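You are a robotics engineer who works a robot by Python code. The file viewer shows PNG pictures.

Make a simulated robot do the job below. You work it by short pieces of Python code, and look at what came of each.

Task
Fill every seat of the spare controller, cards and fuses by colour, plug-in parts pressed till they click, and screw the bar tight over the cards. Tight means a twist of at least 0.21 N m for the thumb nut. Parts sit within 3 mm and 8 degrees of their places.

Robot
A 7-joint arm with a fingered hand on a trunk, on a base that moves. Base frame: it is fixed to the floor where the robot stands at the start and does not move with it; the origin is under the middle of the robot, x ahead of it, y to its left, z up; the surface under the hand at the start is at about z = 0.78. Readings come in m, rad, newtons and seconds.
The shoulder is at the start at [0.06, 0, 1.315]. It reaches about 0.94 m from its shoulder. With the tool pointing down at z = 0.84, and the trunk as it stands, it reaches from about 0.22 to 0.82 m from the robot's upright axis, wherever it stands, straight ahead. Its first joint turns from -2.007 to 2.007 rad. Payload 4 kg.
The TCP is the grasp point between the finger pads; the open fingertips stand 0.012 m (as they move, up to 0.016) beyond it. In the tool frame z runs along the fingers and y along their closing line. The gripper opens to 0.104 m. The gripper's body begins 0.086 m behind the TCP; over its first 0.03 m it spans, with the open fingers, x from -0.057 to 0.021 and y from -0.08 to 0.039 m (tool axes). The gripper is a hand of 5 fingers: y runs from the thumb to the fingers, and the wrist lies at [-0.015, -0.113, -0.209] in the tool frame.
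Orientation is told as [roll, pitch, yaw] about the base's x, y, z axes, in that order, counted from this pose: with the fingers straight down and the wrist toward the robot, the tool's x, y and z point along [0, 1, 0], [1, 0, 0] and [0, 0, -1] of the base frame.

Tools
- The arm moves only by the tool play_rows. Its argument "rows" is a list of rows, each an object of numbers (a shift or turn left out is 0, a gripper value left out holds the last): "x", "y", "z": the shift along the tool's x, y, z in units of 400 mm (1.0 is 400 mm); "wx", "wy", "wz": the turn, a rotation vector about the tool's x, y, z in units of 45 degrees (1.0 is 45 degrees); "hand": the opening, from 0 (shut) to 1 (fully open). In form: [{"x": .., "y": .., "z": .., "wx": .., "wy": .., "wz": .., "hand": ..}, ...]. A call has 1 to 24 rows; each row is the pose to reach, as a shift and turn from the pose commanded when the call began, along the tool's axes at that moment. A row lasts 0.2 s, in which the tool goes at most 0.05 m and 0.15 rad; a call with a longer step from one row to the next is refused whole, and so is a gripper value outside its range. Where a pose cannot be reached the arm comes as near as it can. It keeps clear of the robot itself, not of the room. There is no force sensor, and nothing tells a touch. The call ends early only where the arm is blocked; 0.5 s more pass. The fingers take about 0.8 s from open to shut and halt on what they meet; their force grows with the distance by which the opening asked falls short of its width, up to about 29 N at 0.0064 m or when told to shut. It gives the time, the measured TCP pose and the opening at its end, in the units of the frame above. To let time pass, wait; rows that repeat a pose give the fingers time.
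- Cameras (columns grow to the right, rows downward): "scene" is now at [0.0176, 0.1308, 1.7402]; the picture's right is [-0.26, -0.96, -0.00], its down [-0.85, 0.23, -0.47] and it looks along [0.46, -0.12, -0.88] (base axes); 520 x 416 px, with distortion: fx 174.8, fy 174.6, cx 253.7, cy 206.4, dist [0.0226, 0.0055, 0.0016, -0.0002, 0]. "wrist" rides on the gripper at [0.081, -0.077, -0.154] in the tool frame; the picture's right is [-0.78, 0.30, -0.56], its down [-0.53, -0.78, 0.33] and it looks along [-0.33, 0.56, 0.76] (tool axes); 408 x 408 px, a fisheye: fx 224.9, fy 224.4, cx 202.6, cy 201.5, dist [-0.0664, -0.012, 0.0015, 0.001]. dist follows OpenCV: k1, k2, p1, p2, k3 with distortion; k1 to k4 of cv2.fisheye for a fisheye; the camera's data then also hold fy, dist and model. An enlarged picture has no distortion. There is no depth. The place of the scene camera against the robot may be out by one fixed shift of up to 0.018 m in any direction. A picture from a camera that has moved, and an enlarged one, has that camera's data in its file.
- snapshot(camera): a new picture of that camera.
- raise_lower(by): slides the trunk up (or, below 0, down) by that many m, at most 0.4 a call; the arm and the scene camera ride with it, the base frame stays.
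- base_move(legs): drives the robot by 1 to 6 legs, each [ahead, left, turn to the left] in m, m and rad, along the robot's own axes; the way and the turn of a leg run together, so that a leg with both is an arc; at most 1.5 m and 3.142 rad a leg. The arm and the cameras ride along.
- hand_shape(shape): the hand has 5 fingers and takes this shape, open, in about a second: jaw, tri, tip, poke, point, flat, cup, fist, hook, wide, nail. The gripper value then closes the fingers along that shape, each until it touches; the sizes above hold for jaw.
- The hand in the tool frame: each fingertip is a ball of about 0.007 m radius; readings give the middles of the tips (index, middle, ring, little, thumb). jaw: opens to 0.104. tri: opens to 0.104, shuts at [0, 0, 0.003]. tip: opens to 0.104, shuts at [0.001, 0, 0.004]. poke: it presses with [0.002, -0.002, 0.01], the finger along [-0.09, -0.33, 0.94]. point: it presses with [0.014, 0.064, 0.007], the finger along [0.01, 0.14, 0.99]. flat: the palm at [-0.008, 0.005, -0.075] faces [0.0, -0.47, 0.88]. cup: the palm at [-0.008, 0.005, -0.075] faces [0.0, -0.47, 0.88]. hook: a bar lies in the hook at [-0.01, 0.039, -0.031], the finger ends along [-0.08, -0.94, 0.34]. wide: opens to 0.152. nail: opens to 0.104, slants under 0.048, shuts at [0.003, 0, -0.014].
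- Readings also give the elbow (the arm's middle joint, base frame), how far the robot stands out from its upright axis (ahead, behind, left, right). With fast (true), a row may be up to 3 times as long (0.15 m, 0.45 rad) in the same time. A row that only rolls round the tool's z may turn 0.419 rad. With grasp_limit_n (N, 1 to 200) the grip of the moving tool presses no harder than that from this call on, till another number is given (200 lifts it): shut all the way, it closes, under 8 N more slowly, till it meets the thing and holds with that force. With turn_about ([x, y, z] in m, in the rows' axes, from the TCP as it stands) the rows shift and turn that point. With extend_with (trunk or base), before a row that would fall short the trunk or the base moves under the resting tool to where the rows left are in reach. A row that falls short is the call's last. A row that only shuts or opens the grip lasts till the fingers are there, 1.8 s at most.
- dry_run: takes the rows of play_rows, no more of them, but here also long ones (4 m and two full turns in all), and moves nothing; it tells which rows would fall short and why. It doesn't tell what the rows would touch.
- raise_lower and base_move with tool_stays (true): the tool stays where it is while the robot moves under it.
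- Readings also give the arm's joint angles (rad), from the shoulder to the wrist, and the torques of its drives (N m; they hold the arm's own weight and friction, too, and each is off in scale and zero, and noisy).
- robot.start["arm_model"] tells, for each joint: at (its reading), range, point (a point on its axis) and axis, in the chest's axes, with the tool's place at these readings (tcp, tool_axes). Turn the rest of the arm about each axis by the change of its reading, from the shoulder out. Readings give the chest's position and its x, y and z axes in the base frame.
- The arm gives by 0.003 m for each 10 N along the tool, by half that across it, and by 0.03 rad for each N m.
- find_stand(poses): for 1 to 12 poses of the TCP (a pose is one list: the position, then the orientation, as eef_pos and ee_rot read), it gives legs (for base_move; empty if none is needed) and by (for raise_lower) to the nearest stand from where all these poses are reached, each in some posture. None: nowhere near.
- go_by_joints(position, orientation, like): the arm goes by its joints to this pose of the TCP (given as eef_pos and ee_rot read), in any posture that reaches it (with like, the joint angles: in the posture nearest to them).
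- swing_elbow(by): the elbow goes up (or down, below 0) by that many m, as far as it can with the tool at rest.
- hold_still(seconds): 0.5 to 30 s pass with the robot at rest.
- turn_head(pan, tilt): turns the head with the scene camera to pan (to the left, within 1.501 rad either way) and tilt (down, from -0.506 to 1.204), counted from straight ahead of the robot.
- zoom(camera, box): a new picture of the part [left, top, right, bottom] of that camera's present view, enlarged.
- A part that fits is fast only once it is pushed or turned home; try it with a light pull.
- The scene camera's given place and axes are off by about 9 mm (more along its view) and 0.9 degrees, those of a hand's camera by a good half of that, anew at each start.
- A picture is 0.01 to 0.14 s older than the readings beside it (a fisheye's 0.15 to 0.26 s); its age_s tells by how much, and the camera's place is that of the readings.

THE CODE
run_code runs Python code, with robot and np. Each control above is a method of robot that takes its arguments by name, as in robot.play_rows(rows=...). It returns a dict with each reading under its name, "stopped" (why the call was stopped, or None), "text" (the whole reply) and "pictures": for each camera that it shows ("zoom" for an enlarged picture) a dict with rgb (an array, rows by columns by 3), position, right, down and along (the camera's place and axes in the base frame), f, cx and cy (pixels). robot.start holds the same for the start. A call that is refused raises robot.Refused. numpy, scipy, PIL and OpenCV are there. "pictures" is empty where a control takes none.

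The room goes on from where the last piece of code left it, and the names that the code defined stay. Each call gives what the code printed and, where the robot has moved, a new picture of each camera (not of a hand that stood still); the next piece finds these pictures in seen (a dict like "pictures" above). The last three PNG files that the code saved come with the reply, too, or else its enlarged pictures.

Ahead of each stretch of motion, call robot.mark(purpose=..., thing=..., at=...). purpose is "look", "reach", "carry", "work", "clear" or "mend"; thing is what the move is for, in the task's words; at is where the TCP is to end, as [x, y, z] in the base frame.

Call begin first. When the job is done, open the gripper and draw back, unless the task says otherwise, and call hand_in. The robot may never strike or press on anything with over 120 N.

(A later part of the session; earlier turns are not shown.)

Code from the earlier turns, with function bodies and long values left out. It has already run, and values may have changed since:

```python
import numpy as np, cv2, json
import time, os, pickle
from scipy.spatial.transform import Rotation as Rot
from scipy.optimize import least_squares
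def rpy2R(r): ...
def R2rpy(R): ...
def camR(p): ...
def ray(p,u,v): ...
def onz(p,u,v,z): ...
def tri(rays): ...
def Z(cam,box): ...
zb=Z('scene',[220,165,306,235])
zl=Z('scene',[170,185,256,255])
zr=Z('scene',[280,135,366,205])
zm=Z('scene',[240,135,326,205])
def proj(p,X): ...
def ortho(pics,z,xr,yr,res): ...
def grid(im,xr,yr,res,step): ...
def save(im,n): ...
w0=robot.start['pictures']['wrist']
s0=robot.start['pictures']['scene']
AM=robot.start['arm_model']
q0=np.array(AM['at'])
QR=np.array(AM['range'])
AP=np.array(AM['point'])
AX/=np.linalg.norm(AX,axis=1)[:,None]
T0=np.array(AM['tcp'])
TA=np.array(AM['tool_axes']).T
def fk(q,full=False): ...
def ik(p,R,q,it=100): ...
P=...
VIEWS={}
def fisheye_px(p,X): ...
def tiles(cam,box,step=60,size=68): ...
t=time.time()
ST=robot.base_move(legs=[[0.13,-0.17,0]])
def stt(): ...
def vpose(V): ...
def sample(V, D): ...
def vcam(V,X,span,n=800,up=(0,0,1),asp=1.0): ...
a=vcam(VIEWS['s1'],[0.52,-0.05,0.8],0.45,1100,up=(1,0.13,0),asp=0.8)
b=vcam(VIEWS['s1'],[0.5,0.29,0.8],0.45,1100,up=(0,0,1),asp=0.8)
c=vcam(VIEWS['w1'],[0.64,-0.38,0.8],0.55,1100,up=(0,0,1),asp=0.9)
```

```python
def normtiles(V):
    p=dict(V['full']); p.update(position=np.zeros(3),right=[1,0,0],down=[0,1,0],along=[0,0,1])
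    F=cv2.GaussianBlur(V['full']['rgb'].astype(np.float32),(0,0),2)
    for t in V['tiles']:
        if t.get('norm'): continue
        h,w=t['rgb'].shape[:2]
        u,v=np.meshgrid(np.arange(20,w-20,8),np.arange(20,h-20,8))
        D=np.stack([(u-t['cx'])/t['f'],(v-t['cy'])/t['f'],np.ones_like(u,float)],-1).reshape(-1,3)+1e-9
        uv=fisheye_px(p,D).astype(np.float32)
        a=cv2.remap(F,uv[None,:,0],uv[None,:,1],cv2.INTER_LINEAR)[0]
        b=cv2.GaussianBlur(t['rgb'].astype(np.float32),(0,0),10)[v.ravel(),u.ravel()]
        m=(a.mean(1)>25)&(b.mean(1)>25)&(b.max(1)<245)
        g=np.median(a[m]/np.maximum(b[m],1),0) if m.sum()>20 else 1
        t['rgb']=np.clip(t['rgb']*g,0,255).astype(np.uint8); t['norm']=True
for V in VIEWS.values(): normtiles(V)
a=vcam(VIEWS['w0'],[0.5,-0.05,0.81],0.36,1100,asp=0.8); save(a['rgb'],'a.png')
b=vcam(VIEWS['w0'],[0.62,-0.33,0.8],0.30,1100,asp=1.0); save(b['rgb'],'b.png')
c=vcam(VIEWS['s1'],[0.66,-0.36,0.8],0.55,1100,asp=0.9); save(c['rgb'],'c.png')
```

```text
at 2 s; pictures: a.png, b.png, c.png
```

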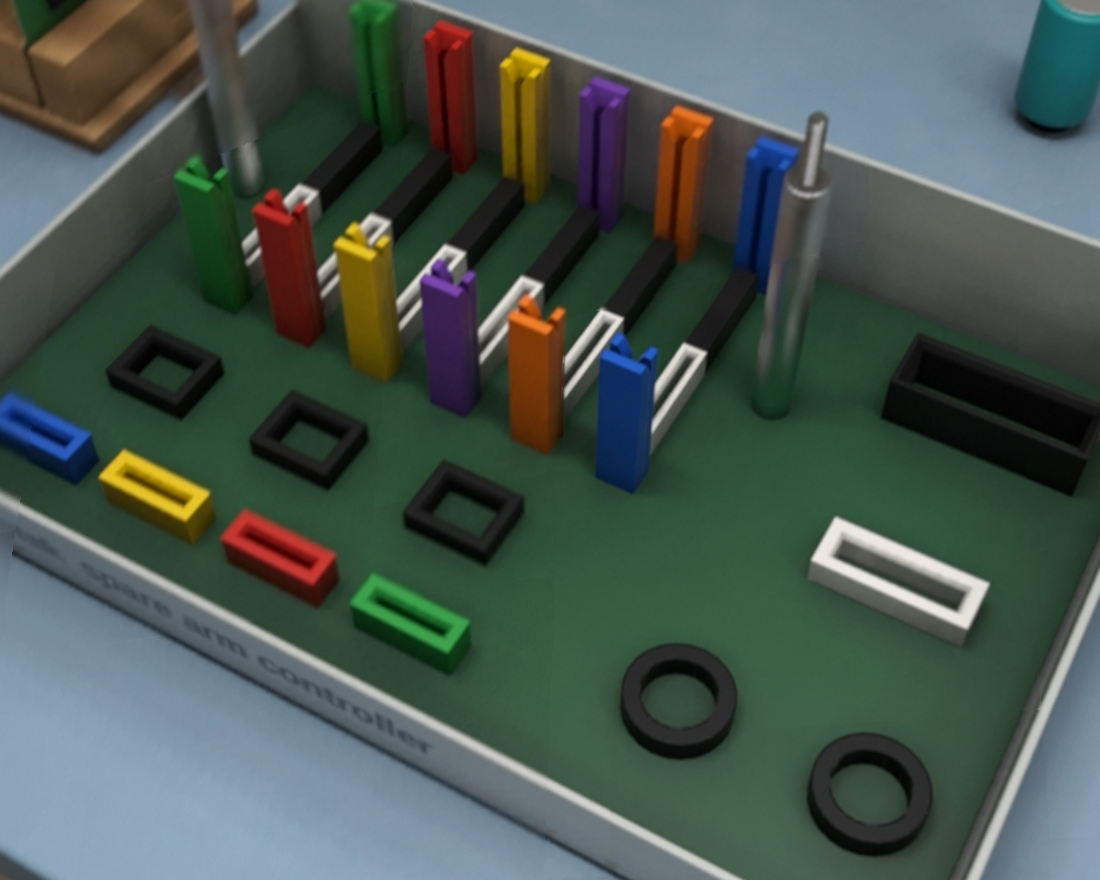

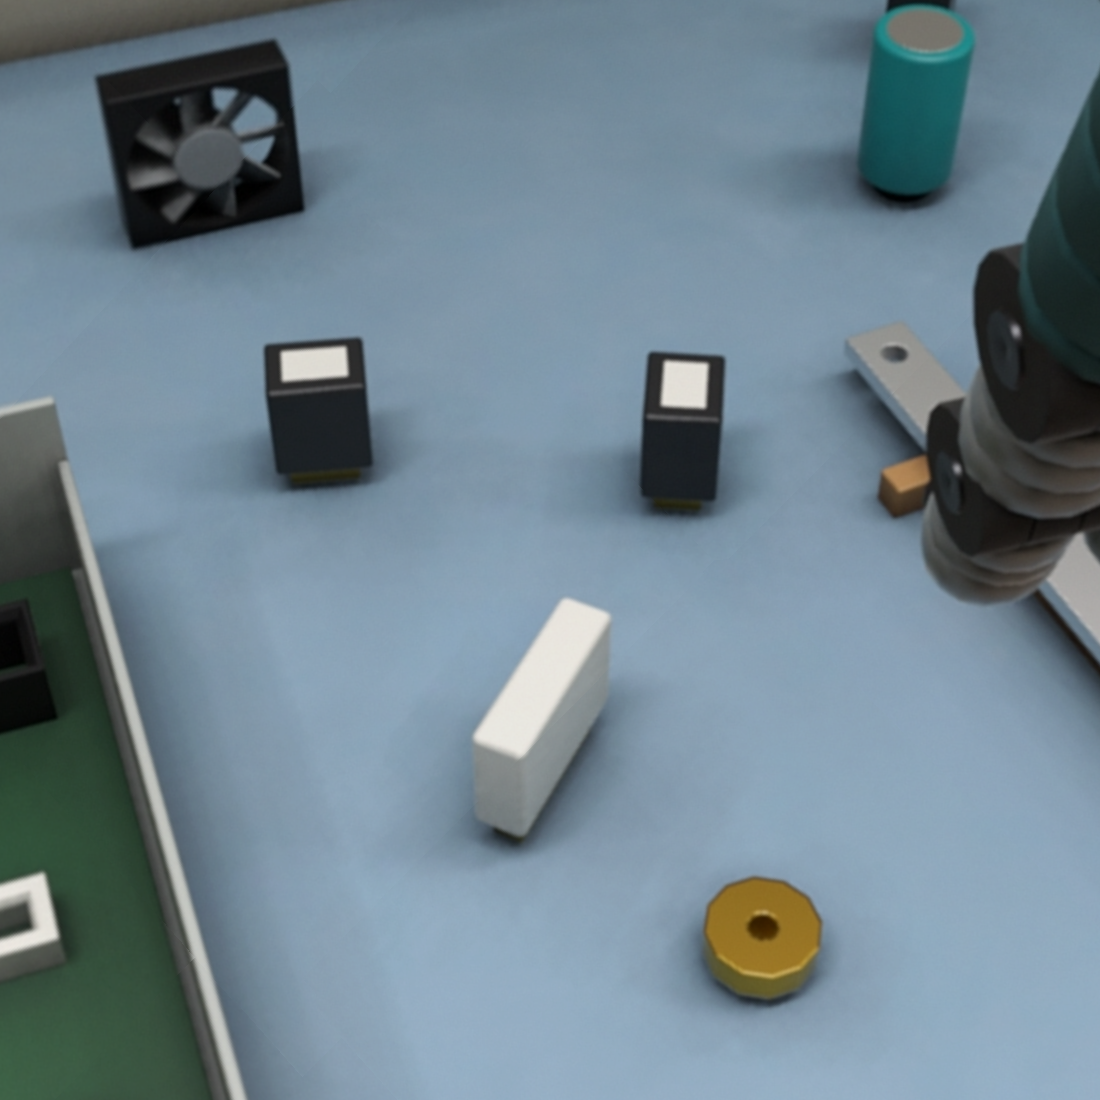

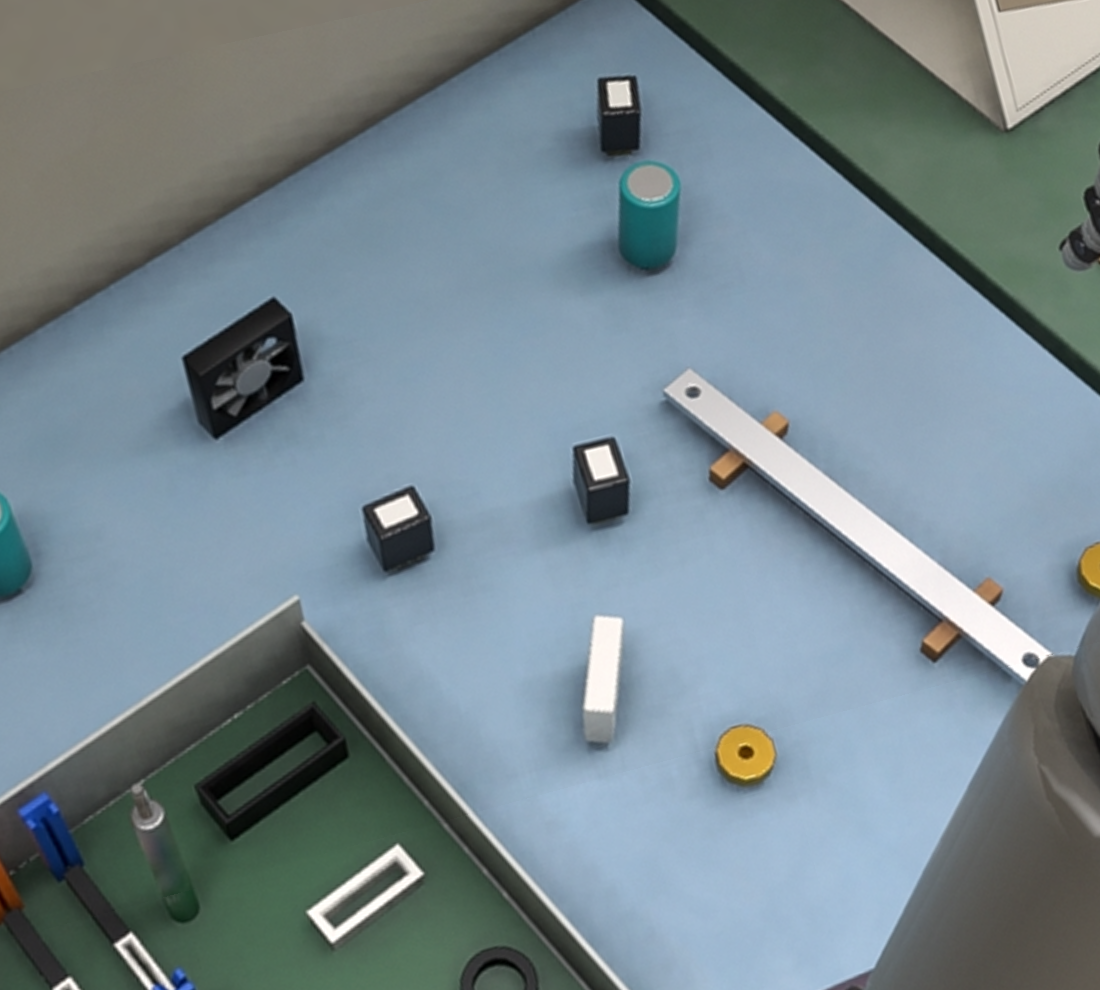

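```python
def vdir(p,u,v):
    d=np.array([(u-p['cx'])/p['f'],(v-p['cy'])/p['f'],1.]); d/=np.linalg.norm(d)
    return p['Rc']@d if 'Rc' in p else d
PV=dict(w0a=('w0',a),w0b=('w0',b),s1c=('s1',c),s1a=('s1',vcam(VIEWS['s1'],[0.52,-0.05,0.8],0.45,1100,up=(1,0.13,0),asp=0.8)),
 w1c=('w1',vcam(VIEWS['w1'],[0.64,-0.38,0.8],0.55,1100,asp=0.9)),s1b=('s1',vcam(VIEWS['s1'],[0.5,0.29,0.8],0.45,1100,asp=0.8)),zr=('s0',zr),zb=('s0',zb),zm=('s0',zm),zl=('s0',zl))
PK=dict(
nut1=dict(w0b=(763,927),s1c=(745,752),w1c=(442,777),zr=(180,355)),
rel1=dict(w0b=(314,364),s1c=(395,511),w1c=(365,375),zr=(53,222)),
rel2=dict(w0b=(685,384),s1c=(601,461),w1c=(549,446),zr=(146,222)),
rel3=dict(s1c=(619,93),w1c=(841,203),zr=(190,75)),
cap2=dict(w0b=(925,30),s1c=(649,182),w1c=(792,264),zr=(197,112)),
cap1=dict(w1c=(99,184),zm=(115,181)),
barF=dict(w0b=(894,353),s1c=(692,391),w1c=(694,454),zr=(192,206)),
barN=dict(s1c=(1031,660),w1c=(774,914),zr=(318,350)),
nut2=dict(w1c=(941,887),zr=(362,320)),
fanBL=dict(w0b=(97,76),s1c=(183,355),w1c=(334,176)),fanBR=dict(w0b=(276,42),s1c=(275,298),w1c=(435,176)),
fanFL=dict(w0b=(103,107),s1c=(196,376),w1c=(331,194)),fanFR=dict(w0b=(286,68),s1c=(291,317),w1c=(436,195)),
fanbotL=dict(w0b=(133,246),s1c=(216,437),w1c=(347,267)),fanbotR=dict(w0b=(303,209),s1c=(303,381),w1c=(442,268)),
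wh1=dict(w0b=(566,598),s1c=(595,616),w1c=(413,560)),wh2=dict(w0b=(611,614),s1c=(622,617),w1c=(431,574)),
wh3=dict(w0b=(524,757),s1c=(615,711),w1c=(341,647)),wh4=dict(w0b=(474,739),s1c=(585,710),w1c=(324,629)),
wall=dict(w0b=(52,399),s1c=(297,597),s1a=(996,165),w1c=(198,369),zb=(362,64)),
wsBL=dict(w0a=(836,518),s1a=(797,452)),wsBR=dict(w0a=(989,584),s1a=(920,454),w1c=(111,619)),wsFR=dict(w0a=(966,624),s1a=(923,498),w1c=(97,657)),wsFL=dict(w0a=(811,558),s1a=(795,495)),
fsBL=dict(w0a=(920,336),s1a=(780,269),w1c=(31,464)),fsFL=dict(w0a=(889,382),s1a=(777,316),w1c=(15,504)),fsFR=dict(w0a=(1086,457),s1a=(943,319)),
cs1=dict(w0a=(679,694),s1a=(764,639),zb=(356,258)),cs2=dict(w0a=(870,787),s1a=(915,641),w1c=(45,796),zb=(410,238)),
studR=dict(w0a=(818,117),s1a=(729,233),zb=(292,109)),shR=dict(w0a=(808,178),s1a=(721,262)),studL=dict(s1a=(129,219),zb=(75,186)),
gBL=dict(w0a=(373,574),s1a=(519,662)),gBR=dict(w0a=(470,622),s1a=(605,664)),gFR=dict(w0a=(450,650),s1a=(606,691)),gFL=dict(w0a=(352,602),s1a=(518,690)),gbot=dict(w0a=(453,671),s1a=(605,701)),
yBL=dict(w0a=(123,451),s1a=(271,658)),yFR=dict(w0a=(190,522),s1a=(361,687)),
rBL=dict(w0a=(446,461),s1a=(501,543)),rBR=dict(w0a=(524,496),s1a=(576,544)),rFR=dict(w0a=(485,548),s1a=(576,597)),rFL=dict(w0a=(404,511),s1a=(500,596)),
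r1BL=dict(w0a=(151,325),s1a=(199,537)),r1FR=dict(w0a=(179,402),s1a=(276,593)),
gdFL=dict(w0a=(599,352),s1a=(616,435)),gdFR=dict(w0a=(641,367),s1a=(653,436)),gdbot=dict(w0a=(633,491),s1a=(642,495)),
gdgFL=dict(w0a=(177,177),s1a=(200,426)),gbBL=dict(w0a=(442,23),s1a=(295,171)),gbBR=dict(w0a=(474,32),s1a=(330,171)),
cwBL=dict(w0a=(687,344),s1a=(613,354)),cwBR=dict(w0a=(706,351),s1a=(636,354)),
boltR=dict(s1b=(872,502),zl=(317,117)),boltF=dict(s1b=(109,579),zl=(145,387)),
cardY=dict(s1b=(813,324),zl=(260,78)),cardR=dict(s1b=(475,120),zl=(91,136)),fuseY=dict(s1b=(169,594),zl=(174,361)),fuseR=dict(s1b=(478,806),zl=(334,299)),
)
def nomp(V): return np.array(V['full']['position'],float),Rot.from_matrix(camR(V['full'])).as_matrix()
names=list(PK); vn=list(VIEWS)
obs=[(i,PV[k][0],vdir(PV[k][1],*uv)) for i,n in enumerate(names) for k,uv in PK[n].items()]
X0=np.array([tri([(nomp(VIEWS[v])[0],nomp(VIEWS[v])[1]@d) for j,v,d in obs if j==i])[0] for i in range(len(names))])
def poses(x):
    he=dict(wrist=x[:6],scene=x[6:12]); out={}
    for k,v in enumerate(vn):
        C,R=nomp(VIEWS[v]); h=he[VIEWS[v]['cam']]; e=x[12+6*k:18+6*k]
        out[v]=(C+R@h[:3]+e[:3],Rot.from_rotvec(e[3:]).as_matrix()@R@Rot.from_rotvec(h[3:]).as_matrix())
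    return out
nv=12+6*len(vn)
def res(x):
    P=poses(x); X=x[nv:].reshape(-1,3); r=[]
    for i,v,d in obs:
        c_=(X[i]-P[v][0])@P[v][1]; r.append(np.cross(c_/np.linalg.norm(c_),d)/0.0008)
    pr=np.r_[[0.003]*3,[0.006]*3,[0.012]*3,[0.01]*3,np.tile([0.0007]*3+[0.003]*3,len(vn))]
    return np.r_[np.ravel(r),x[:nv]/pr]
s=least_squares(res,np.r_[np.zeros(nv),X0.ravel()],loss='soft_l1')
print(s.x[:nv].reshape(-1,6)); print(np.sqrt(np.mean(s.fun[:-nv]**2)))
XP={n:s.x[nv:].reshape(-1,3)[i] for i,n in enumerate(names)}
for n in names: print(n,XP[n])
for v,(C,R) in poses(s.x).items(): VIEWS[v]['C']=C;VIEWS[v]['R']=R
HE0=s.x[:12].copy()
```

```text
[[ 0.0002 -0.      0.0003 -0.0014  0.0041 -0.0023]
 [-0.0031  0.0036 -0.0037  0.0048 -0.0026  0.0086]
 [ 0.0002 -0.0003 -0.     -0.0018  0.0004 -0.0019]
 [-0.0003  0.0002  0.0003  0.001  -0.0002 -0.0004]
 [-0.0002  0.0003  0.      0.0005 -0.0004  0.0018]
 [ 0.0002 -0.0002 -0.0003 -0.0006 -0.0003 -0.    ]]
0.4539380536428126
nut1 [ 0.4936 -0.3579  0.7973]
rel1 [ 0.6811 -0.2796  0.8251]
rel2 [ 0.6518 -0.3791  0.8252]
rel3 [ 0.8463 -0.5184  0.8292]
cap2 [ 0.7728 -0.4886  0.8468]
cap1 [ 0.7765 -0.1047  0.8444]
barF [ 0.6738 -0.4504  0.8042]
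barN [ 0.4594 -0.499   0.8008]
nut2 [ 0.4807 -0.565   0.7987]
fanBL [ 0.8067 -0.2313  0.8428]
fanBR [ 0.8152 -0.2878  0.8425]
fanFL [ 0.7957 -0.2319  0.839 ]
fanFR [ 0.8044 -0.2901  0.8388]
fanbotL [ 0.7917 -0.2336  0.7875]
fanbotR [ 0.8007 -0.2901  0.7865]
wh1 [ 0.5783 -0.3289  0.8277]
wh2 [ 0.5721 -0.3387  0.8272]
wh3 [ 0.5319 -0.3086  0.8279]
wh4 [ 0.5399 -0.2984  0.8265]
wall [ 0.6497 -0.2105  0.8532]
wsBL [ 0.5297 -0.1449  0.8087]
wsBR [ 0.5381 -0.195   0.8059]
wsFR [ 0.5189 -0.1968  0.8075]
wsFL [ 0.512  -0.1463  0.8083]
fsBL [ 0.6066 -0.1307  0.8175]
fsFL [ 0.5851 -0.1314  0.8147]
fsFR [ 0.5937 -0.1986  0.8159]
cs1 [ 0.4502 -0.1391  0.8039]
cs2 [ 0.4574 -0.1992  0.8047]
studR [ 0.5653 -0.0991  0.9238]
shR [ 0.5652 -0.0992  0.9009]
studL [0.5392 0.1203 0.9211]
gBL [ 0.4246 -0.0436  0.812 ]
gBR [ 0.4293 -0.0773  0.8108]
gFR [ 0.418  -0.0788  0.8113]
gFL [ 0.4135 -0.0447  0.8111]
gbot [ 0.4177 -0.0796  0.8003]
yBL [0.4128 0.0524 0.8111]
yFR [0.4062 0.0161 0.8096]
rBL [ 0.4754 -0.0304  0.8052]
rBR [ 0.4784 -0.0602  0.8071]
rFR [ 0.4555 -0.0625  0.8066]
rFL [ 0.452  -0.0325  0.8053]
r1BL [0.4602 0.0893 0.8056]
r1FR [0.4402 0.0552 0.8076]
gdFL [ 0.5058 -0.0685  0.8574]
gdFR [ 0.5071 -0.0828  0.8591]
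gdbot [ 0.5052 -0.0845  0.8006]
gdgFL [0.4866 0.0906 0.8548]
gbBL [0.6026 0.0715 0.8556]
gbBR [0.6038 0.0575 0.8574]
cwBL [ 0.5636 -0.0659  0.8074]
cwBR [ 0.5622 -0.0746  0.8112]
boltR [0.5816 0.186  0.7847]
boltF [0.345  0.3934 0.7794]
cardY [0.5745 0.2248 0.8933]
cardR [0.5586 0.3873 0.8863]
fuseY [0.3496 0.3561 0.8138]
fuseR [0.3678 0.2055 0.8164]
at 2 s; pictures: none, as the robot has not moved
```

```python
def Rz(a): c_,s_=np.cos(a),np.sin(a); return np.array([[c_,-s_,0],[s_,c_,0],[0,0,1.]])
O=np.array([0.5522,0.0106,0.798]); RB=Rz(0.118)
for n in names[19:]: print(n,np.round((XP[n]-O)@RB*1000,1))
s1a=PV['s1a'][1]; s1a=vcam(VIEWS['s1'],[0.52,-0.05,0.8],0.45,1100,up=(1,0.13,0),asp=0.8)
def pk(name,u,v,z):
    vn_,p=PV[name]; C,R=vpose(VIEWS[vn_]); d=R@vdir(p,u,v); return C+d*(z-C[2])/d[2]
for lab,u,v,z in [('blueBL',148,657,.811),('blueFR',237,686,.811),('redBL',395,660,.811),('r2BL',350,540,.806),('cs1 outerL',722,639,.805),('cs1 innerL',734,639,.805),('cwFront',621,428,.809),('blackback',624,263,.809),('wallL',111,146,.853),('sideLback',118,175,.835),('sideLfront',78,727,.835),('frontL',81,745,.822),('frontR',1016,756,.822),('sideRf',1023,740,.835),('fanin',787,276,.816)]:
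    print(lab,np.round((pk('s1a',u,v,z)-O)@RB*1000,1))
a=vcam(VIEWS['w0'],[0.53,-0.06,0.83],0.11,900); save(a['rgb'],'a.png')
a=vcam(VIEWS['w0'],[0.44,-0.06,0.81],0.11,900); save(a['rgb'],'b.png')
a=vcam(VIEWS['w0'],[0.58,0.25,0.84],0.22,900); save(a['rgb'],'c.png')
```

```text
wall [  70.8 -231.    55.2]
wsBL [ -40.6 -151.8   10.7]
wsBR [ -38.2 -202.5    7.9]
wsFR [ -57.5 -202.1    9.5]
wsFL [ -58.4 -151.    10.3]
fsBL [  37.4 -146.8   19.5]
fsFL [  15.9 -144.9   16.7]
fsFR [  16.6 -212.7   17.9]
cs1 [-118.9 -136.6    5.9]
cs2 [-118.8 -197.2    6.7]
studR [   0.1 -110.5  125.8]
shR [  -0.  -110.6  102.9]
studL [ -0.  110.5 123.1]
gBL [-133.1  -38.8   14. ]
gBR [-132.4  -72.8   12.8]
gFR [-143.8  -73.    13.3]
gFL [-144.2  -38.6   13.1]
gbot [-144.2  -73.7    2.3]
yBL [-133.5   57.9   13.1]
yFR [-144.3   22.7   11.6]
rBL [-81.1 -31.7   7.2]
rBR [-81.6 -61.6   9.1]
rFR [-104.6  -61.3    8.6]
rFL [-104.6  -31.     7.3]
r1BL [-82.1  89.    7.6]
r1FR [-106.    57.5    9.6]
gdFL [-55.4 -73.1  59.4]
gdFR [-55.7 -87.5  61.1]
gdbot [-57.9 -88.9   2.6]
gdgFL [-55.7  87.1  56.8]
gbBL [57.2 54.5 57.6]
gbBR [56.8 40.5 59.4]
cwBL [  2.3 -77.3   9.4]
cwBR [ -0.1 -85.7  13.2]
boltR [ 49.9 170.7 -13.3]
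boltF [-160.7  404.5  -18.6]
cardY [ 47.3 210.1  95.3]
cardR [ 50.7 373.3  88.3]
fuseY [-160.5  367.    15.8]
fuseR [-160.2  215.2   18.4]
blueBL [-133.9  105.4   13. ]
blueFR [-144.8   70.4   13. ]
redBL [-133.     9.6   13. ]
r2BL [-82.1  29.    8. ]
cs1 outerL [-119.8 -119.8    7. ]
cs1 innerL [-119.7 -124.6    7. ]
cwFront [-32.1 -79.7  11. ]
blackback [ 42.6 -81.4  11. ]
wallL [ 66.8 129.1  55. ]
sideLback [ 63.2 128.   37. ]
sideLfront [-168.7  126.9   37. ]
frontL [-172.2  127.1   24. ]
frontR [-169.7 -230.7   24. ]
sideRf [-166.7 -230.6   37. ]
fanin [  35.4 -149.    18. ]
at 2 s; pictures: a.png, b.png, c.png
```

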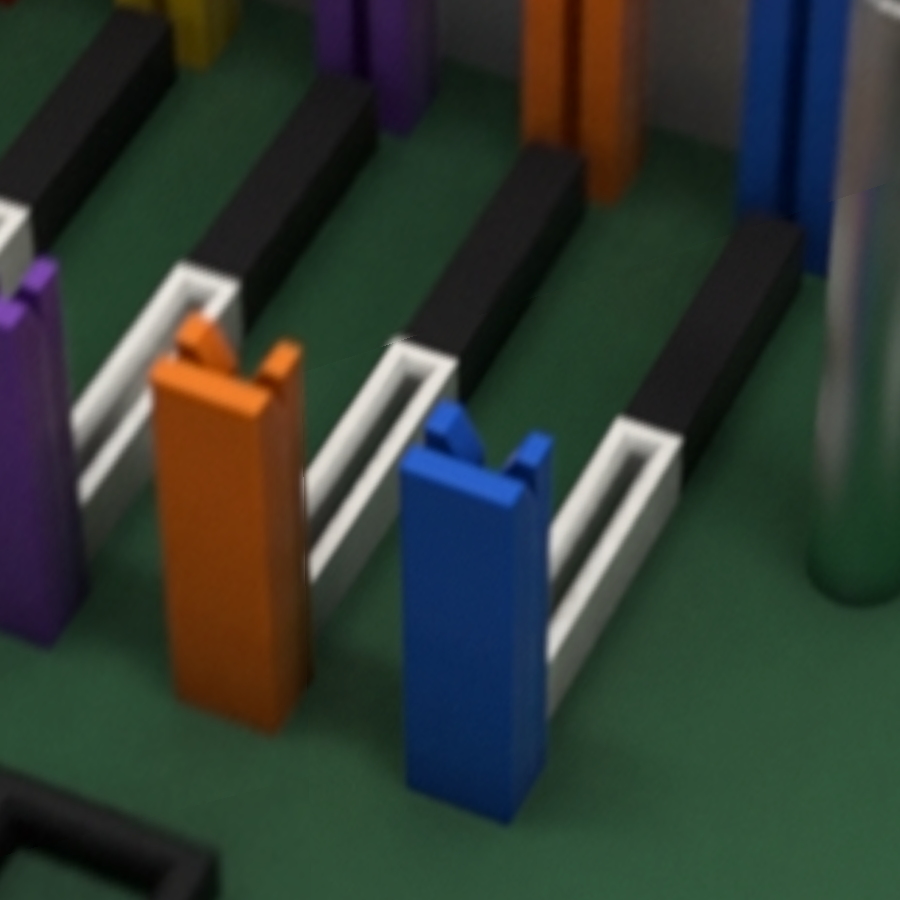

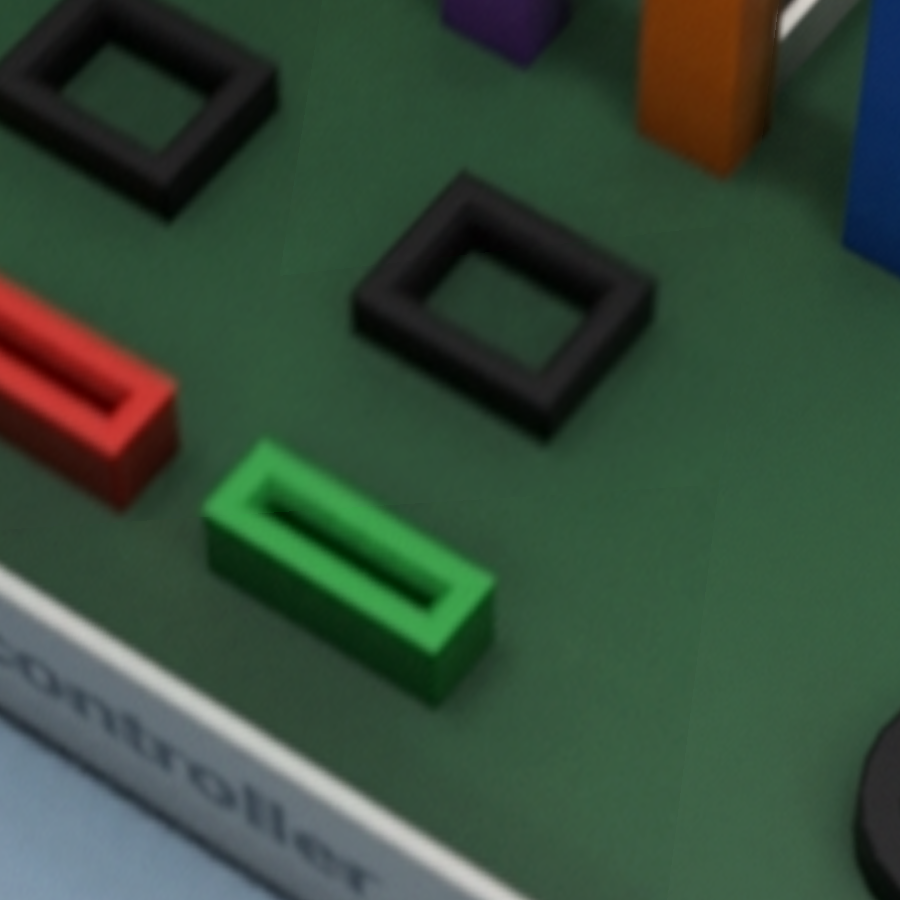

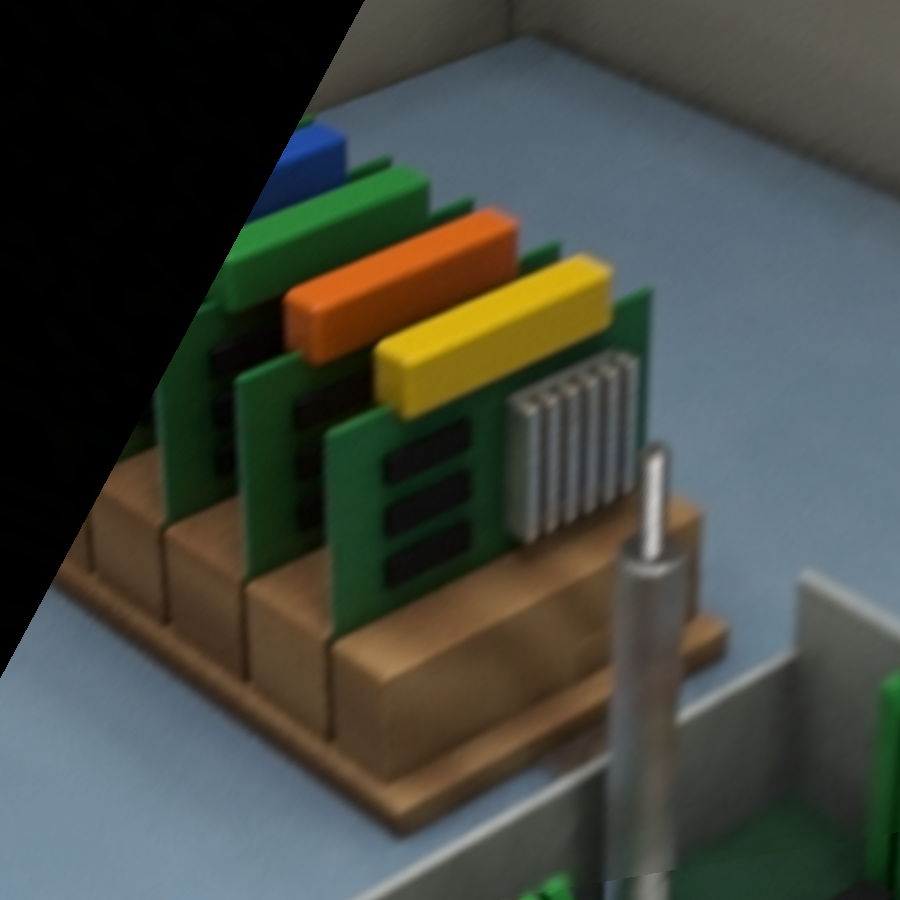

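```python
src=r'''
import numpy as np, cv2
I3=np.eye(3)
def rv(v): return cv2.Rodrigues(np.asarray(v,float))[0]
class Pr:
    __slots__=('n','t','c','R','h','e','solid','g')
    def __init__(s,n,t,F,c,h,e='all',solid=True,g='box'):
        s.n=n;s.t=t;s.R=F[1];s.c=F[0]+F[1]@(np.array(c,float)*1e-3);s.h=np.array(h,float)*1e-3;s.e=e;s.solid=solid;s.g=g
def bx(n,F,u,v,z0,z1,su,sv,e='all',solid=True,g='box'): return Pr(n,'b',F,(u,v,(z0+z1)/2),(su/2,sv/2,(z1-z0)/2),e,solid,g)
def cy(n,F,u,v,z0,z1,r,e='all',solid=True,g='box'): return Pr(n,'c',F,(u,v,(z0+z1)/2),(r,r,(z1-z0)/2),e,solid,g)
def frame(p,k,z): return (np.array([p[k+'x'],p[k+'y'],z])*1e-3,Rz(p[k+'a']*1e-3))
def part(kind,p,F,g):
    # origin: centre of the top face
    if kind=='rel': return [bx(g+'b',F,0,0,-p['rel_hb'],0,p['rel_u'],p['rel_v'],g=g),bx(g+'l',F,0,0,0,p['rel_lz'],p['rel_lu'],p['rel_lv'],'top',False,g),bx(g+'f',F,0,0,-p['rel_h'],-p['rel_hb'],p['rel_fu'],p['rel_fv'],'low',g=g)]
    if kind=='cap': return [cy(g+'b',F,0,0,-p['cap_hb'],-p['cap_e'],p['cap_r'],g=g),cy(g+'l',F,0,0,-1,0,p['cap_lr'],'top',False,g),cy(g+'f',F,0,0,-p['cap_h'],-p['cap_hb'],p['cap_fr'],'low',g=g)]
    if kind=='fan': return [bx(g+'b',F,0,0,-p['fan_h'],0,p['fan_u'],p['fan_v'],g=g)]
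    if kind=='wh': return [bx(g+'b',F,0,0,-p['wh_hb'],0,p['wh_u'],p['wh_v'],g=g),bx(g+'f',F,0,0,-p['wh_h'],-p['wh_hb'],p['wh_fu'],p['wh_fv'],'low',g=g)]
    if kind=='nut': return [cy(g+'b',F,0,0,-p['nut_h'],0,p['nut_r'],g=g),cy(g+'h',F,0,0,-1,0,p['nut_hr'],'top',False,g)]
    if kind=='bar': return [bx(g+'b',F,0,0,-p['bar_h'],0,p['bar_u'],p['bar_v'],g=g)]+[cy(g+'h%d'%s,F,0,s*p['bar_hv'],-1,0,p['bar_hr'],'top',False,g) for s in (-1,1)]
    if kind=='fuse': return [bx(g+'b',F,0,0,-p['fu_hb'],0,p['fu_u'],p['fu_v'],g=g),bx(g+'f',F,0,0,-p['fu_h'],-p['fu_hb'],p['fu_fu'],p['fu_fv'],'low',g=g)]
    if kind=='card': return [bx(g+'t',F,0,0,-p['cd_th'],0,p['cd_tu'],p['cd_tv'],g=g),bx(g+'p',F,0,0,-p['cd_h'],-p['cd_pz'],p['cd_u'],p['cd_v'],g=g),
        bx(g+'s',F,p['cd_su'],-p['cd_sv']/2,-p['cd_sz1'],-p['cd_sz0'],p['cd_sl'],p['cd_sv'],'none',g=g),bx(g+'k',F,p['cd_ku'],0,-p['cd_kh'],-p['cd_h'],p['cd_kl'],p['cd_v'],'low',g=g)]
def Fbox(p): return frame(p,'b',p['bz'])
def seat(p,k):
    # seat centre (u,v) in the box frame
    if k[:4]=='card': return 0,(2.5-int(k[4]))*p['cp']
    if k[:3]=='rel': return p['rs_u'],p['rs_v']+int(k[3])*p['rs_p']
    if k[:4]=='fuse': return p['fs_u'],p['fs_v']+int(k[4])*p['fs_p']
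    if k[:3]=='cap': return p['cs_u'],p['cs_v']+int(k[3])*p['cs_p']
    if k=='wh': return p['ws_u'],p['ws_v']
    if k=='fan': return p['ns_u'],p['ns_v']
    if k[:4]=='stud': return p['st_u'],p['st_c']+(2*int(k[4])-1)*p['st_v']
def boxprims(p):
    F=Fbox(p);L=[]
    for i in range(6):
        v=seat(p,'card%d'%i)[1]
        for s in (-1,1):
            L.append(bx('gp%d%d'%(i,s),F,s*(p['g_u']-p['g_t']/2),v,0,p['g_h'],p['g_t'],p['g_w'],'top'))
            L.append(bx('gr%d%d'%(i,s),F,s*(p['g_u']+p['g_i'])/2,v,0,p['g_h']-1,p['g_u']-p['g_i'],p['g_w'],'low'))
        L.append(bx('cw%d'%i,F,(p['cw_0']+p['cw_1'])/2,v,0,p['cw_h'],p['cw_1']-p['cw_0'],p['cw_w']))
        L.append(bx('cb%d'%i,F,(p['cb_1']+p['cw_1'])/2,v,0,p['cb_h'],p['cb_1']-p['cw_1'],p['cb_w'],'none'))
    for k,n,s in (('rel',3,'rs'),('fuse',4,'fs'),('wh',0,'ws'),('fan',0,'ns')):
        for i in range(max(n,1)):
            u,v=seat(p,k+(str(i) if n else ''))
            L.append(bx(s+str(i),F,u,v,0,p[s+'_h'],p[s+'_su'],p[s+'_sv']))
    for i in range(2):
        u,v=seat(p,'cap%d'%i); L.append(cy('cs%d'%i,F,u,v,0,p['cs_h'],p['cs_r']))
        u,v=seat(p,'stud%d'%i); L.append(cy('st%d'%i,F,u,v,0,p['st_h'],p['st_r'],'sil')); L.append(cy('sp%d'%i,F,u,v,p['st_h'],p['sp_h'],p['sp_r'],'sil'))
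    t=p['w_t'];uc=(p['w_u0']+p['w_u1'])/2;vc=(p['w_v0']+p['w_v1'])/2;su=p['w_u1']-p['w_u0'];sv=p['w_v1']-p['w_v0'];zb=p['tz']-p['bz']
    L+=[bx('wb',F,p['w_u1']-t/2,vc,zb,p['w_hb'],t,sv,'top'),bx('wf',F,p['w_u0']+t/2,vc,zb,p['w_hf'],t,sv,'top'),bx('wl',F,uc,p['w_v1']-t/2,zb,p['w_hs'],su-2*t,t,'top'),bx('wr',F,uc,p['w_v0']+t/2,zb,p['w_hs'],su-2*t,t,'top')]
    L.append(bx('board',F,uc,vc,zb,-0.3,su,sv,'none'))
    return L
def srcframe(p,g):
    k=KIND[g]
    if k=='card':
        F=frame(p,'k',p['tz']+p['k_top']); i=RACK.index(g)
        return (F[0]+F[1]@np.array([p[g+'x'],(2.5-i)*p['k_p']+p[g+'y'],0])*1e-3,F[1]@rv([p[g+'a']*1e-3,p[g+'b']*1e-3,0]))
    if k=='fuse':
        F=frame(p,'f',p['tz']+p['f_top']); i=STRIP.index(g)
        return (F[0]+F[1]@np.array([p[g+'x'],(1.5-i)*p['f_p']+p[g+'y'],0])*1e-3,F[1])
    return frame(p,g,p['tz']+(p['bar_top'] if k=='bar' else p[k+'_h']))
def allprims(p):
    L=boxprims(p)
    F=frame(p,'k',p['tz'])
    L+=[bx('rackb',F,0,0,0,p['k_bh'],p['k_bu'],p['k_bv'],g='rack'),bx('rackt',F,0,0,p['k_bh'],p['k_h'],p['k_u'],p['k_v'],g='rack')]
    F=frame(p,'f',p['tz']); L.append(bx('strip',F,0,0,0,p['f_h'],p['f_u'],p['f_v'],g='strip'))
    for g in KIND: L+=part(KIND[g],p,srcframe(p,g),g)
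    for g,(F) in PLACED.items(): L+=part(KIND[g],p,placedframe(p,g),g+'@')
    return L
def placedframe(p,g):
    F=Fbox(p); u,v,z,Rl=PLACED[g]
    return (F[0]+F[1]@np.array([u,v,z])*1e-3,F[1]@Rl)
def gen(pr,C,step):
    # local unit coords and world tangents of edge samples
    loc=[];tan=[];h=pr.h
    if pr.e=='none': return None
    if pr.t=='b':
        for ax in range(3):
            n=int(min(max(2*h[ax]/step,1),14))
            if 2*h[ax]<0.0035: continue
            o=[i for i in range(3) if i!=ax]
            ts=((np.arange(n)+0.5)/n*2-1)*max(1-0.0008/h[ax],0.3)
            for s1 in (-1,1):
                for s2 in (-1,1):
                    l=np.zeros((n,3));l[:,ax]=ts;l[:,o[0]]=s1;l[:,o[1]]=s2
                    if pr.e=='top' and (ax==2 or s2<0): continue
                    if pr.e=='low' and ax!=2 and s2>0: continue
                    loc.append(l);tan.append(np.tile(pr.R[:,ax],(n,1)))
    else:
        n=int(np.clip(2*np.pi*h[0]/step,10,32));a=np.arange(n)*2*np.pi/n
        for s in (-1,1):
            if (pr.e=='top' and s<0) or (pr.e=='low' and s>0) or (pr.e=='sil'): continue
            loc.append(np.stack([np.cos(a),np.sin(a),np.full(n,s)],1));tan.append(np.stack([-np.sin(a),np.cos(a),0*a],1)@pr.R.T)
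        if pr.e!='top' and h[2]>0.002:
            c=(C-pr.c)@pr.R;d=np.hypot(c[0],c[1])
            if d>h[0]*1.5:
                n=int(min(max(2*h[2]/step,1),14));ts=((np.arange(n)+0.5)/n*2-1)*0.9
                for s in (-1,1):
                    a=np.arctan2(c[1],c[0])+s*np.arccos(h[0]/d)
                    loc.append(np.stack([np.full(n,np.cos(a)),np.full(n,np.sin(a)),ts],1));tan.append(np.tile(pr.R[:,2],(n,1)))
    if not loc: return None
    return np.concatenate(loc),np.concatenate(tan)
def occluded(C,X,L,own=None,eps=0.0002):
    occ=np.zeros(len(X),bool);D=X-C
    for j,pr in enumerate(L):
        if not pr.solid: continue
        o=(C-pr.c)@pr.R;d=D@pr.R
        h=np.tile(pr.h+0.0004,(len(X),1))
        if own is not None: h[own[0]==own[1][j]]=np.maximum(pr.h-eps,1e-4)
        d=np.where(np.abs(d)<1e-12,1e-12,d)
        t1=(-h-o)/d;t2=(h-o)/d;lo=np.minimum(t1,t2);hi=np.maximum(t1,t2)
        if pr.t=='b': a=lo.max(1);b=hi.min(1)
        else:
            A=d[:,0]**2+d[:,1]**2;B=o[0]*d[:,0]+o[1]*d[:,1];Q=B*B-A*(o[0]**2+o[1]**2-h[:,0]**2);q=np.sqrt(np.maximum(Q,0))
            a=np.maximum((-B-q)/A,lo[:,2]);b=np.where(Q>0,np.minimum((-B+q)/A,hi[:,2]),-1)
        occ|=(a<b)&(b>0)&(a<1-0.0012/np.linalg.norm(D,axis=1))
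    return occ
def capsocc(C,X,caps):
    occ=np.zeros(len(X),bool);D=X-C;Ln=np.linalg.norm(D,axis=1);D=D/Ln[:,None]
    for a,b,r0,r1 in caps:
        for s in np.linspace(0,1,int(np.linalg.norm(a-b)/min(r0,r1)*2)+2):
            c=a+(b-a)*s-C;r=r0+(r1-r0)*s;t=D@c
            occ|=(c@c-t*t<r*r)&(t>0)&(t<Ln+r*0.5)
    return occ
def present(V,pr):
    g=pr.g
    if g[-1]=='@': return g[:-1] in V['placed']
    return g not in V['gone']
def samples(V,L,use=None,step=0.003,needtile=True):
    C,R=vpose(V);idx=[];loc=[];tan=[]
    Lp=[pr for pr in L if present(V,pr)]
    for j,pr in enumerate(L):
        if not present(V,pr) or (use and not use(pr)): continue
        g=gen(pr,C,step)
        if g is None: continue
        idx.append(np.full(len(g[0]),j));loc.append(g[0]);tan.append(g[1])
    if not idx: return None
    idx=np.concatenate(idx);loc=np.concatenate(loc);tan=np.concatenate(tan)
    X=pts(L,idx,loc);c=(X-C)@R
    fe=np.zeros(len(X))
    for t in V['tiles']:
        hh,w=t['rgb'].shape[:2];u=t['f']*c[:,0]/c[:,2]+t['cx'];v=t['f']*c[:,1]/c[:,2]+t['cy']
        m=(u>4)&(u<w-5)&(v>4)&(v<hh-5)&(c[:,2]>0);fe[m]=np.maximum(fe[m],t['f'])
    m=(fe>0) if needtile else c[:,2]>0
    if V['cam']=='wrist': m&=c[:,2]/np.linalg.norm(c,axis=1)>0.55
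    idx,loc,tan,X=idx[m],loc[m],tan[m],X[m]
    if not len(X): return None
    gid={};G=np.array([gid.setdefault(pr.g,len(gid)) for pr in L]);Gp=np.array([gid[pr.g] for pr in Lp])
    m=~occluded(C,X,Lp+V.get('extra',[]),(G[idx],np.r_[Gp,[-1]*len(V.get('extra',[]))]))&~capsocc(C,X,bodycaps(V))
    if not m.any(): return None
    return idx[m],loc[m],tan[m],X[m]
def pts(L,idx,loc):
    Cc=np.array([q.c for q in L]);Rr=np.array([q.R for q in L]);H=np.array([q.h for q in L])
    return Cc[idx]+np.einsum('nij,nj->ni',Rr[idx],loc*H[idx])
def assoc(V,L,rng,use=None,step=0.003,thr=2.0):
    s=samples(V,L,use,step)
    if s is None: return None
    idx,loc,tan,X=s;C,R=vpose(V)
    d=(X-C)@R;d/=np.linalg.norm(d,axis=1)[:,None];n=np.cross(d,tan@R);ln=np.linalg.norm(n,axis=1);n/=ln[:,None];t=np.cross(n,d)
    dl=1/1100.;K=int(rng*2)+4;ks=np.arange(-K,K+1)
    D=d[:,None,None]+n[:,None,None]*(ks*dl)[None,:,None,None]+t[:,None,None]*(np.array([-2,0,2])*dl)[None,None,:,None]
    I=sample(V,D).mean(2)
    from scipy.ndimage import gaussian_filter1d
    g=np.linalg.norm(gaussian_filter1d(I,1.0,axis=1,order=1,mode='nearest'),axis=2)
    pk=np.zeros_like(g,bool);pk[:,2:-2]=(g[:,2:-2]>g[:,1:-3])&(g[:,2:-2]>=g[:,3:-1])
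    sc=np.where(pk,np.minimum(g,15)*np.exp(-0.5*(ks/rng)**2),0);b=np.clip(sc.argmax(1),1,2*K-1);ar=np.arange(len(b))
    g0,g1,g2=g[ar,b-1],g[ar,b],g[ar,b+1];off=ks[b]+np.clip(0.5*(g0-g2)/np.minimum(g0-2*g1+g2,-1e-6),-.5,.5)
    ok=(sc.max(1)>0)&(g1>thr)&(np.abs(off)<2*rng)&(ln>0.2)
    dm=d+n*(off*dl)[:,None];w=np.clip(g1/10,0.3,1)
    if not ok.any(): return None
    return dict(idx=idx[ok],loc=loc[ok],n=np.cross(dm,t)[ok],w=w[ok],dm=dm[ok],tot=len(ok))
def toolpose(V): return np.array(V['st']['eef_pos'],float),rpy2R(V['st']['ee_rot'])
def setpose(V,p,k):
    C,R=nomp(V);c=V['cam'][0]
    h=np.array([p['he'+c+str(i)] for i in range(6)])*1e-3;e=np.array([p[k+'_e%d'%i] for i in range(6)])*1e-3
    piv=toolpose(V)[0] if c=='w' else C;E=rv(e[3:])
    V['C']=piv+e[:3]+E@(C+R@h[:3]-piv);V['R']=E@R@rv(h[3:])
    if c=='w': V['T']=(piv+e[:3],E@toolpose(V)[1])
def bodycaps(V):
    st=V['st'];T,Rt=V.get('T',toolpose(V));W=lambda q:T+Rt@np.array(q);caps=[]
    ft=np.array(st['fingertips'])
    for i in range(4):
        k=np.array([ft[i][0]*0.6-0.006,0.028,-0.075]);mid=(ft[i]+k)/2+np.array([0,0.012,0])
        caps+=[(W(ft[i]),W(mid),0.009,0.013),(W(mid),W(k),0.013,0.016)]
    k=np.array([0.0,-0.04,-0.08]);mid=(ft[4]+k)/2+np.array([0,-0.004,0])
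    caps+=[(W(ft[4]),W(mid),0.010,0.014),(W(mid),W(k),0.014,0.024),(W([-0.005,0.02,-0.085]),W([-0.012,-0.06,-0.15]),0.03,0.045)]
    if V['cam']=='scene':
        ch=np.array(st['chest position']);P=fk(np.array(st['joint angles']),True)[2]+ch
        caps+=[(P[0],P[1],0.075,0.075),(P[1],P[3],0.065,0.06),(P[3],P[5],0.06,0.06),(P[5],W([-0.012,-0.06,-0.15]),0.06,0.05),(W([0.081,-0.077,-0.154]),W([0.03,-0.077,-0.154]),0.03,0.03)]
    return caps
def addview(k,V):
    VIEWS[k]=V;V['gone']=set(GONE);V['placed']=set(PLACED);normtiles(V)
    for i in range(6):
        P[k+'_e%d'%i]=0.;PRI[k+'_e%d'%i]=(0.,(0.6 if i<3 else 3.) if V['cam']=='wrist' else (1. if i<3 else 3.))
    setpose(V,P,k)
def fit(vs,free,rngs=(6,4,3,2),use=None,model=None,verbose=True,step=0.003,neff=250,thr=2.0):
    model=model or allprims;free=list(free)
    iscam=[f.startswith('he') or '_e' in f[:-1] and f[-1].isdigit() and f.split('_e')[0] in VIEWS for f in free]
    for rng in rngs:
        L=model(P)
        for k in vs: setpose(VIEWS[k],P,k)
        A={k:assoc(VIEWS[k],L,rng,use,step,thr) for k in vs};A={k:a for k,a in A.items() if a is not None}
        idx=np.concatenate([a['idx'] for a in A.values()]);loc=np.concatenate([a['loc'] for a in A.values()])
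        sl={};o=0
        for k,a in A.items(): sl[k]=slice(o,o+len(a['idx']));o+=len(a['idx'])
        def rs(X,ks=None,base=None):
            r=np.zeros(len(X)) if base is None else base.copy()
            for k in (A if ks is None else ks):
                V=VIEWS[k];c=(X[sl[k]]-V['C'])@V['R'];r[sl[k]]=(c*A[k]['n']).sum(1)/np.linalg.norm(c,axis=1)*1100
            return r
        w0=np.concatenate([a['w']*min(1,np.sqrt(neff/len(a['w'])))*0.7 for a in A.values()])
        X=pts(L,idx,loc);r=rs(X);J=np.zeros((len(r),len(free)))
        for j,f in enumerate(free):
            P[f]+=0.05
            if iscam[j]:
                ks=[k for k in A if (f.startswith('he') and VIEWS[k]['cam'][0]==f[2]) or f.split('_e')[0]==k]
                for k in ks: setpose(VIEWS[k],P,k)
                J[:,j]=(rs(X,ks,r)-r)/0.05;P[f]-=0.05
                for k in ks: setpose(VIEWS[k],P,k)
            else:
                J[:,j]=(rs(pts(model(P),idx,loc))-r)/0.05;P[f]-=0.05
        mu=np.array([PRI[f][0] for f in free]);sg=np.array([PRI[f][1] for f in free]);x=np.array([P[f] for f in free]);dx=np.zeros(len(x))
        for it in range(6):
            e=r+J@dx;w=w0**2/(1+(e/max(rng*0.5,0.9))**2)
            Hh=(J*w[:,None]).T@J+np.diag(1/sg**2);dx=-np.linalg.solve(Hh,J.T@(w*r)+(x-mu)/sg**2)
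        for j,f in enumerate(free): P[f]+=dx[j]
        e=r+J@dx
    for k in vs: setpose(VIEWS[k],P,k)
    sd=np.sqrt(np.diag(np.linalg.inv(Hh)))
    for f,s in zip(free,sd): SD[f]=s
    if verbose: print(' '.join('%s n=%d/%d med=%.2f'%(k,len(A[k]['idx']),A[k]['tot'],np.median(np.abs(e[sl[k]]))) for k in A))
    return Hh
def ev(k): return [k+'_e%d'%i for i in range(6)]
def overlay(k,X,span,n=900,L=None,asp=1.0,up=(0,0,1),gain=1.0,use=None,extra=()):
    V=VIEWS[k];p=vcam(V,X,span,n,up,asp);im=(255*(p['rgb']/255.)**(1/gain)).astype(np.uint8)
    L=allprims(P) if L is None else L
    s=samples(V,L,use,step=0.0012,needtile=False) if len(L) else None
    if s is not None:
        m=(s[3]-p['position'])@p['along']>0.01
        for u,v in proj(p,s[3][m]):
            if 0<u<n and 0<v<n*asp: cv2.circle(im,(int(u*16),int(v*16)),18,(255,0,255),-1,cv2.LINE_AA,4)
    for q in extra:
        u,v=proj(p,q)[0];cv2.drawMarker(im,(int(round(u)),int(round(v))),(0,255,255),cv2.MARKER_CROSS,14,1)
    p['im']=im;PV['last']=(k,p)
    return im
def show(*fs): print('  '.join('%s=%.2f(%.2f)'%(f,P[f],SD.get(f,0)) for f in fs))
'''
open('lib.py','w').write(src); exec(src)
RACK=['cR','cP','cB','cG','cO','cY']; STRIP=['fY','fG','fB','fR']
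KIND={**{g:'card' for g in RACK},**{g:'fuse' for g in STRIP},'rel1':'rel','rel2':'rel','rel3':'rel','cap1':'cap','cap2':'cap','fan':'fan','wh':'wh','nut1':'nut','nut2':'nut','bar':'bar'}
PLACED={};GONE=set();SD={}
P=dict(bx=552.2,by=10.6,bz=798.5,ba=118,tz=785,cp=32,g_u=56.5,g_t=3,g_h=58,g_w=14.4,g_i=47,cw_0=-44,cw_1=1.5,cw_h=10,cw_w=8.8,cb_1=44,cb_h=10,cb_w=8.5,
rs_u=-93.3,rs_v=-46.3,rs_p=60,rs_h=7,rs_su=23.5,rs_sv=30.3,fs_u=-138.7,fs_v=-55.8,fs_p=48,fs_h=12,fs_su=11.2,fs_sv=34.6,
ws_u=-48.7,ws_v=-176.8,ws_h=9,ws_su=18.5,ws_sv=51,ns_u=26.7,ns_v=-179,ns_h=17.5,ns_su=21,ns_sv=66.5,cs_u=-119,cs_v=-197.2,cs_p=60.5,cs_h=6.5,cs_r=17,
st_u=0,st_c=0,st_v=110.5,st_h=101.5,st_r=6.3,sp_h=124,sp_r=2.7,w_t=3,w_u0=-172,w_u1=69,w_v0=-232,w_v1=129,w_hb=54.5,w_hf=23.5,w_hs=36.5,
rel_u=21,rel_v=28,rel_hb=33,rel_h=40,rel_lz=0.3,rel_lu=14,rel_lv=20,rel_fu=14,rel_fv=21,cap_hb=53,cap_h=60,cap_e=1.5,cap_r=15,cap_lr=11.5,cap_fr=11,
fan_h=56,fan_u=13,fan_v=58,wh_hb=33,wh_h=42,wh_u=12,wh_v=50,wh_fu=7,wh_fv=40,nut_h=13,nut_r=14.5,nut_hr=3.5,bar_h=6,bar_top=17.5,bar_u=20,bar_v=241,bar_hv=110.3,bar_hr=4,
fu_hb=14,fu_h=26,fu_u=8,fu_v=30,fu_fu=2,fu_fv=24,cd_th=14,cd_tu=72,cd_tv=11,cd_h=88,cd_pz=11,cd_u=104,cd_v=2,cd_su=25,cd_sv=10,cd_sz0=21,cd_sz1=56,cd_sl=38,cd_ku=-22,cd_kh=96,cd_kl=36,
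kx=566.5,ky=306,ka=105,k_top=105,k_p=32.6,k_bh=6,k_bu=110,k_bv=215,k_h=36,k_u=100,k_v=200,fx=358.7,fy=280.8,fa=118,f_top=30,f_p=50.5,f_h=14,f_u=24,f_v=205,
rel1x=681.1,rel1y=-279.6,rel1a=-20,rel2x=651.8,rel2y=-379.1,rel2a=1200,rel3x=846.3,rel3y=-518.4,rel3a=1080,cap1x=776.5,cap1y=-104.7,cap1a=0,cap2x=772.8,cap2y=-488.6,cap2a=0,
fanx=805.5,fany=-260.3,fana=149,whx=555.5,why=-318.7,wha=920,nut1x=493.6,nut1y=-357.9,nut1a=0,nut2x=480.7,nut2y=-565,nut2a=0,barx=566.6,bary=-474.7,bara=223-1571)
for g in RACK+STRIP:
    for s_ in 'xyab': P[g+s_]=0.
PRI={k:(float(v),3.) for k,v in P.items()}
for k in P:
    P[k]=float(P[k])
    if k in ('bx','by','bz','tz','kx','ky','fx','fy'): PRI[k]=(P[k],10.)
    if k in ('ba','ka','fa') or (k[-1]=='a' and k[:-1] in KIND and KIND[k[:-1]] not in ('card','fuse')): PRI[k]=(P[k],100.)
for g in RACK+STRIP: PRI[g+'y']=(0,1.);PRI[g+'x']=(0,1.);PRI[g+'a']=(0,15.);PRI[g+'b']=(0,10.)
for i in range(6):
    P['hew%d'%i]=HE0[i]*1e3;P['hes%d'%i]=HE0[6+i]*1e3;PRI['hew%d'%i]=(0,3. if i<3 else 6.);PRI['hes%d'%i]=(0,12. if i<3 else 10.)
for j,k in enumerate(list(VIEWS)):
    addview(k,VIEWS[k])
    for i in range(6): P[k+'_e%d'%i]=s.x[12+6*j+i]*1e3
    setpose(VIEWS[k],P,k)
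for k in ('w0','w1'):
    T,Rt=toolpose(VIEWS[k]);C,R=nomp(VIEWS[k]);print((C-T)@Rt,Rot.from_matrix(Rt.T@R).as_rotvec())
save(overlay('w0',[0.5,-0.05,0.81],0.36,1100,asp=0.8),'a.png');save(overlay('s1',[0.5,0.29,0.8],0.45,1100,asp=0.8),'b.png');save(overlay('w1',[0.64,-0.38,0.8],0.55,1100,asp=0.9),'c.png')
```

```text
[ 0.0831 -0.0767 -0.1539] [-0.6737  0.6703  2.5072]
[ 0.0807 -0.0767 -0.1548] [-0.6738  0.6755  2.5072]
at 2 s; pictures: a.png, b.png, c.png
```

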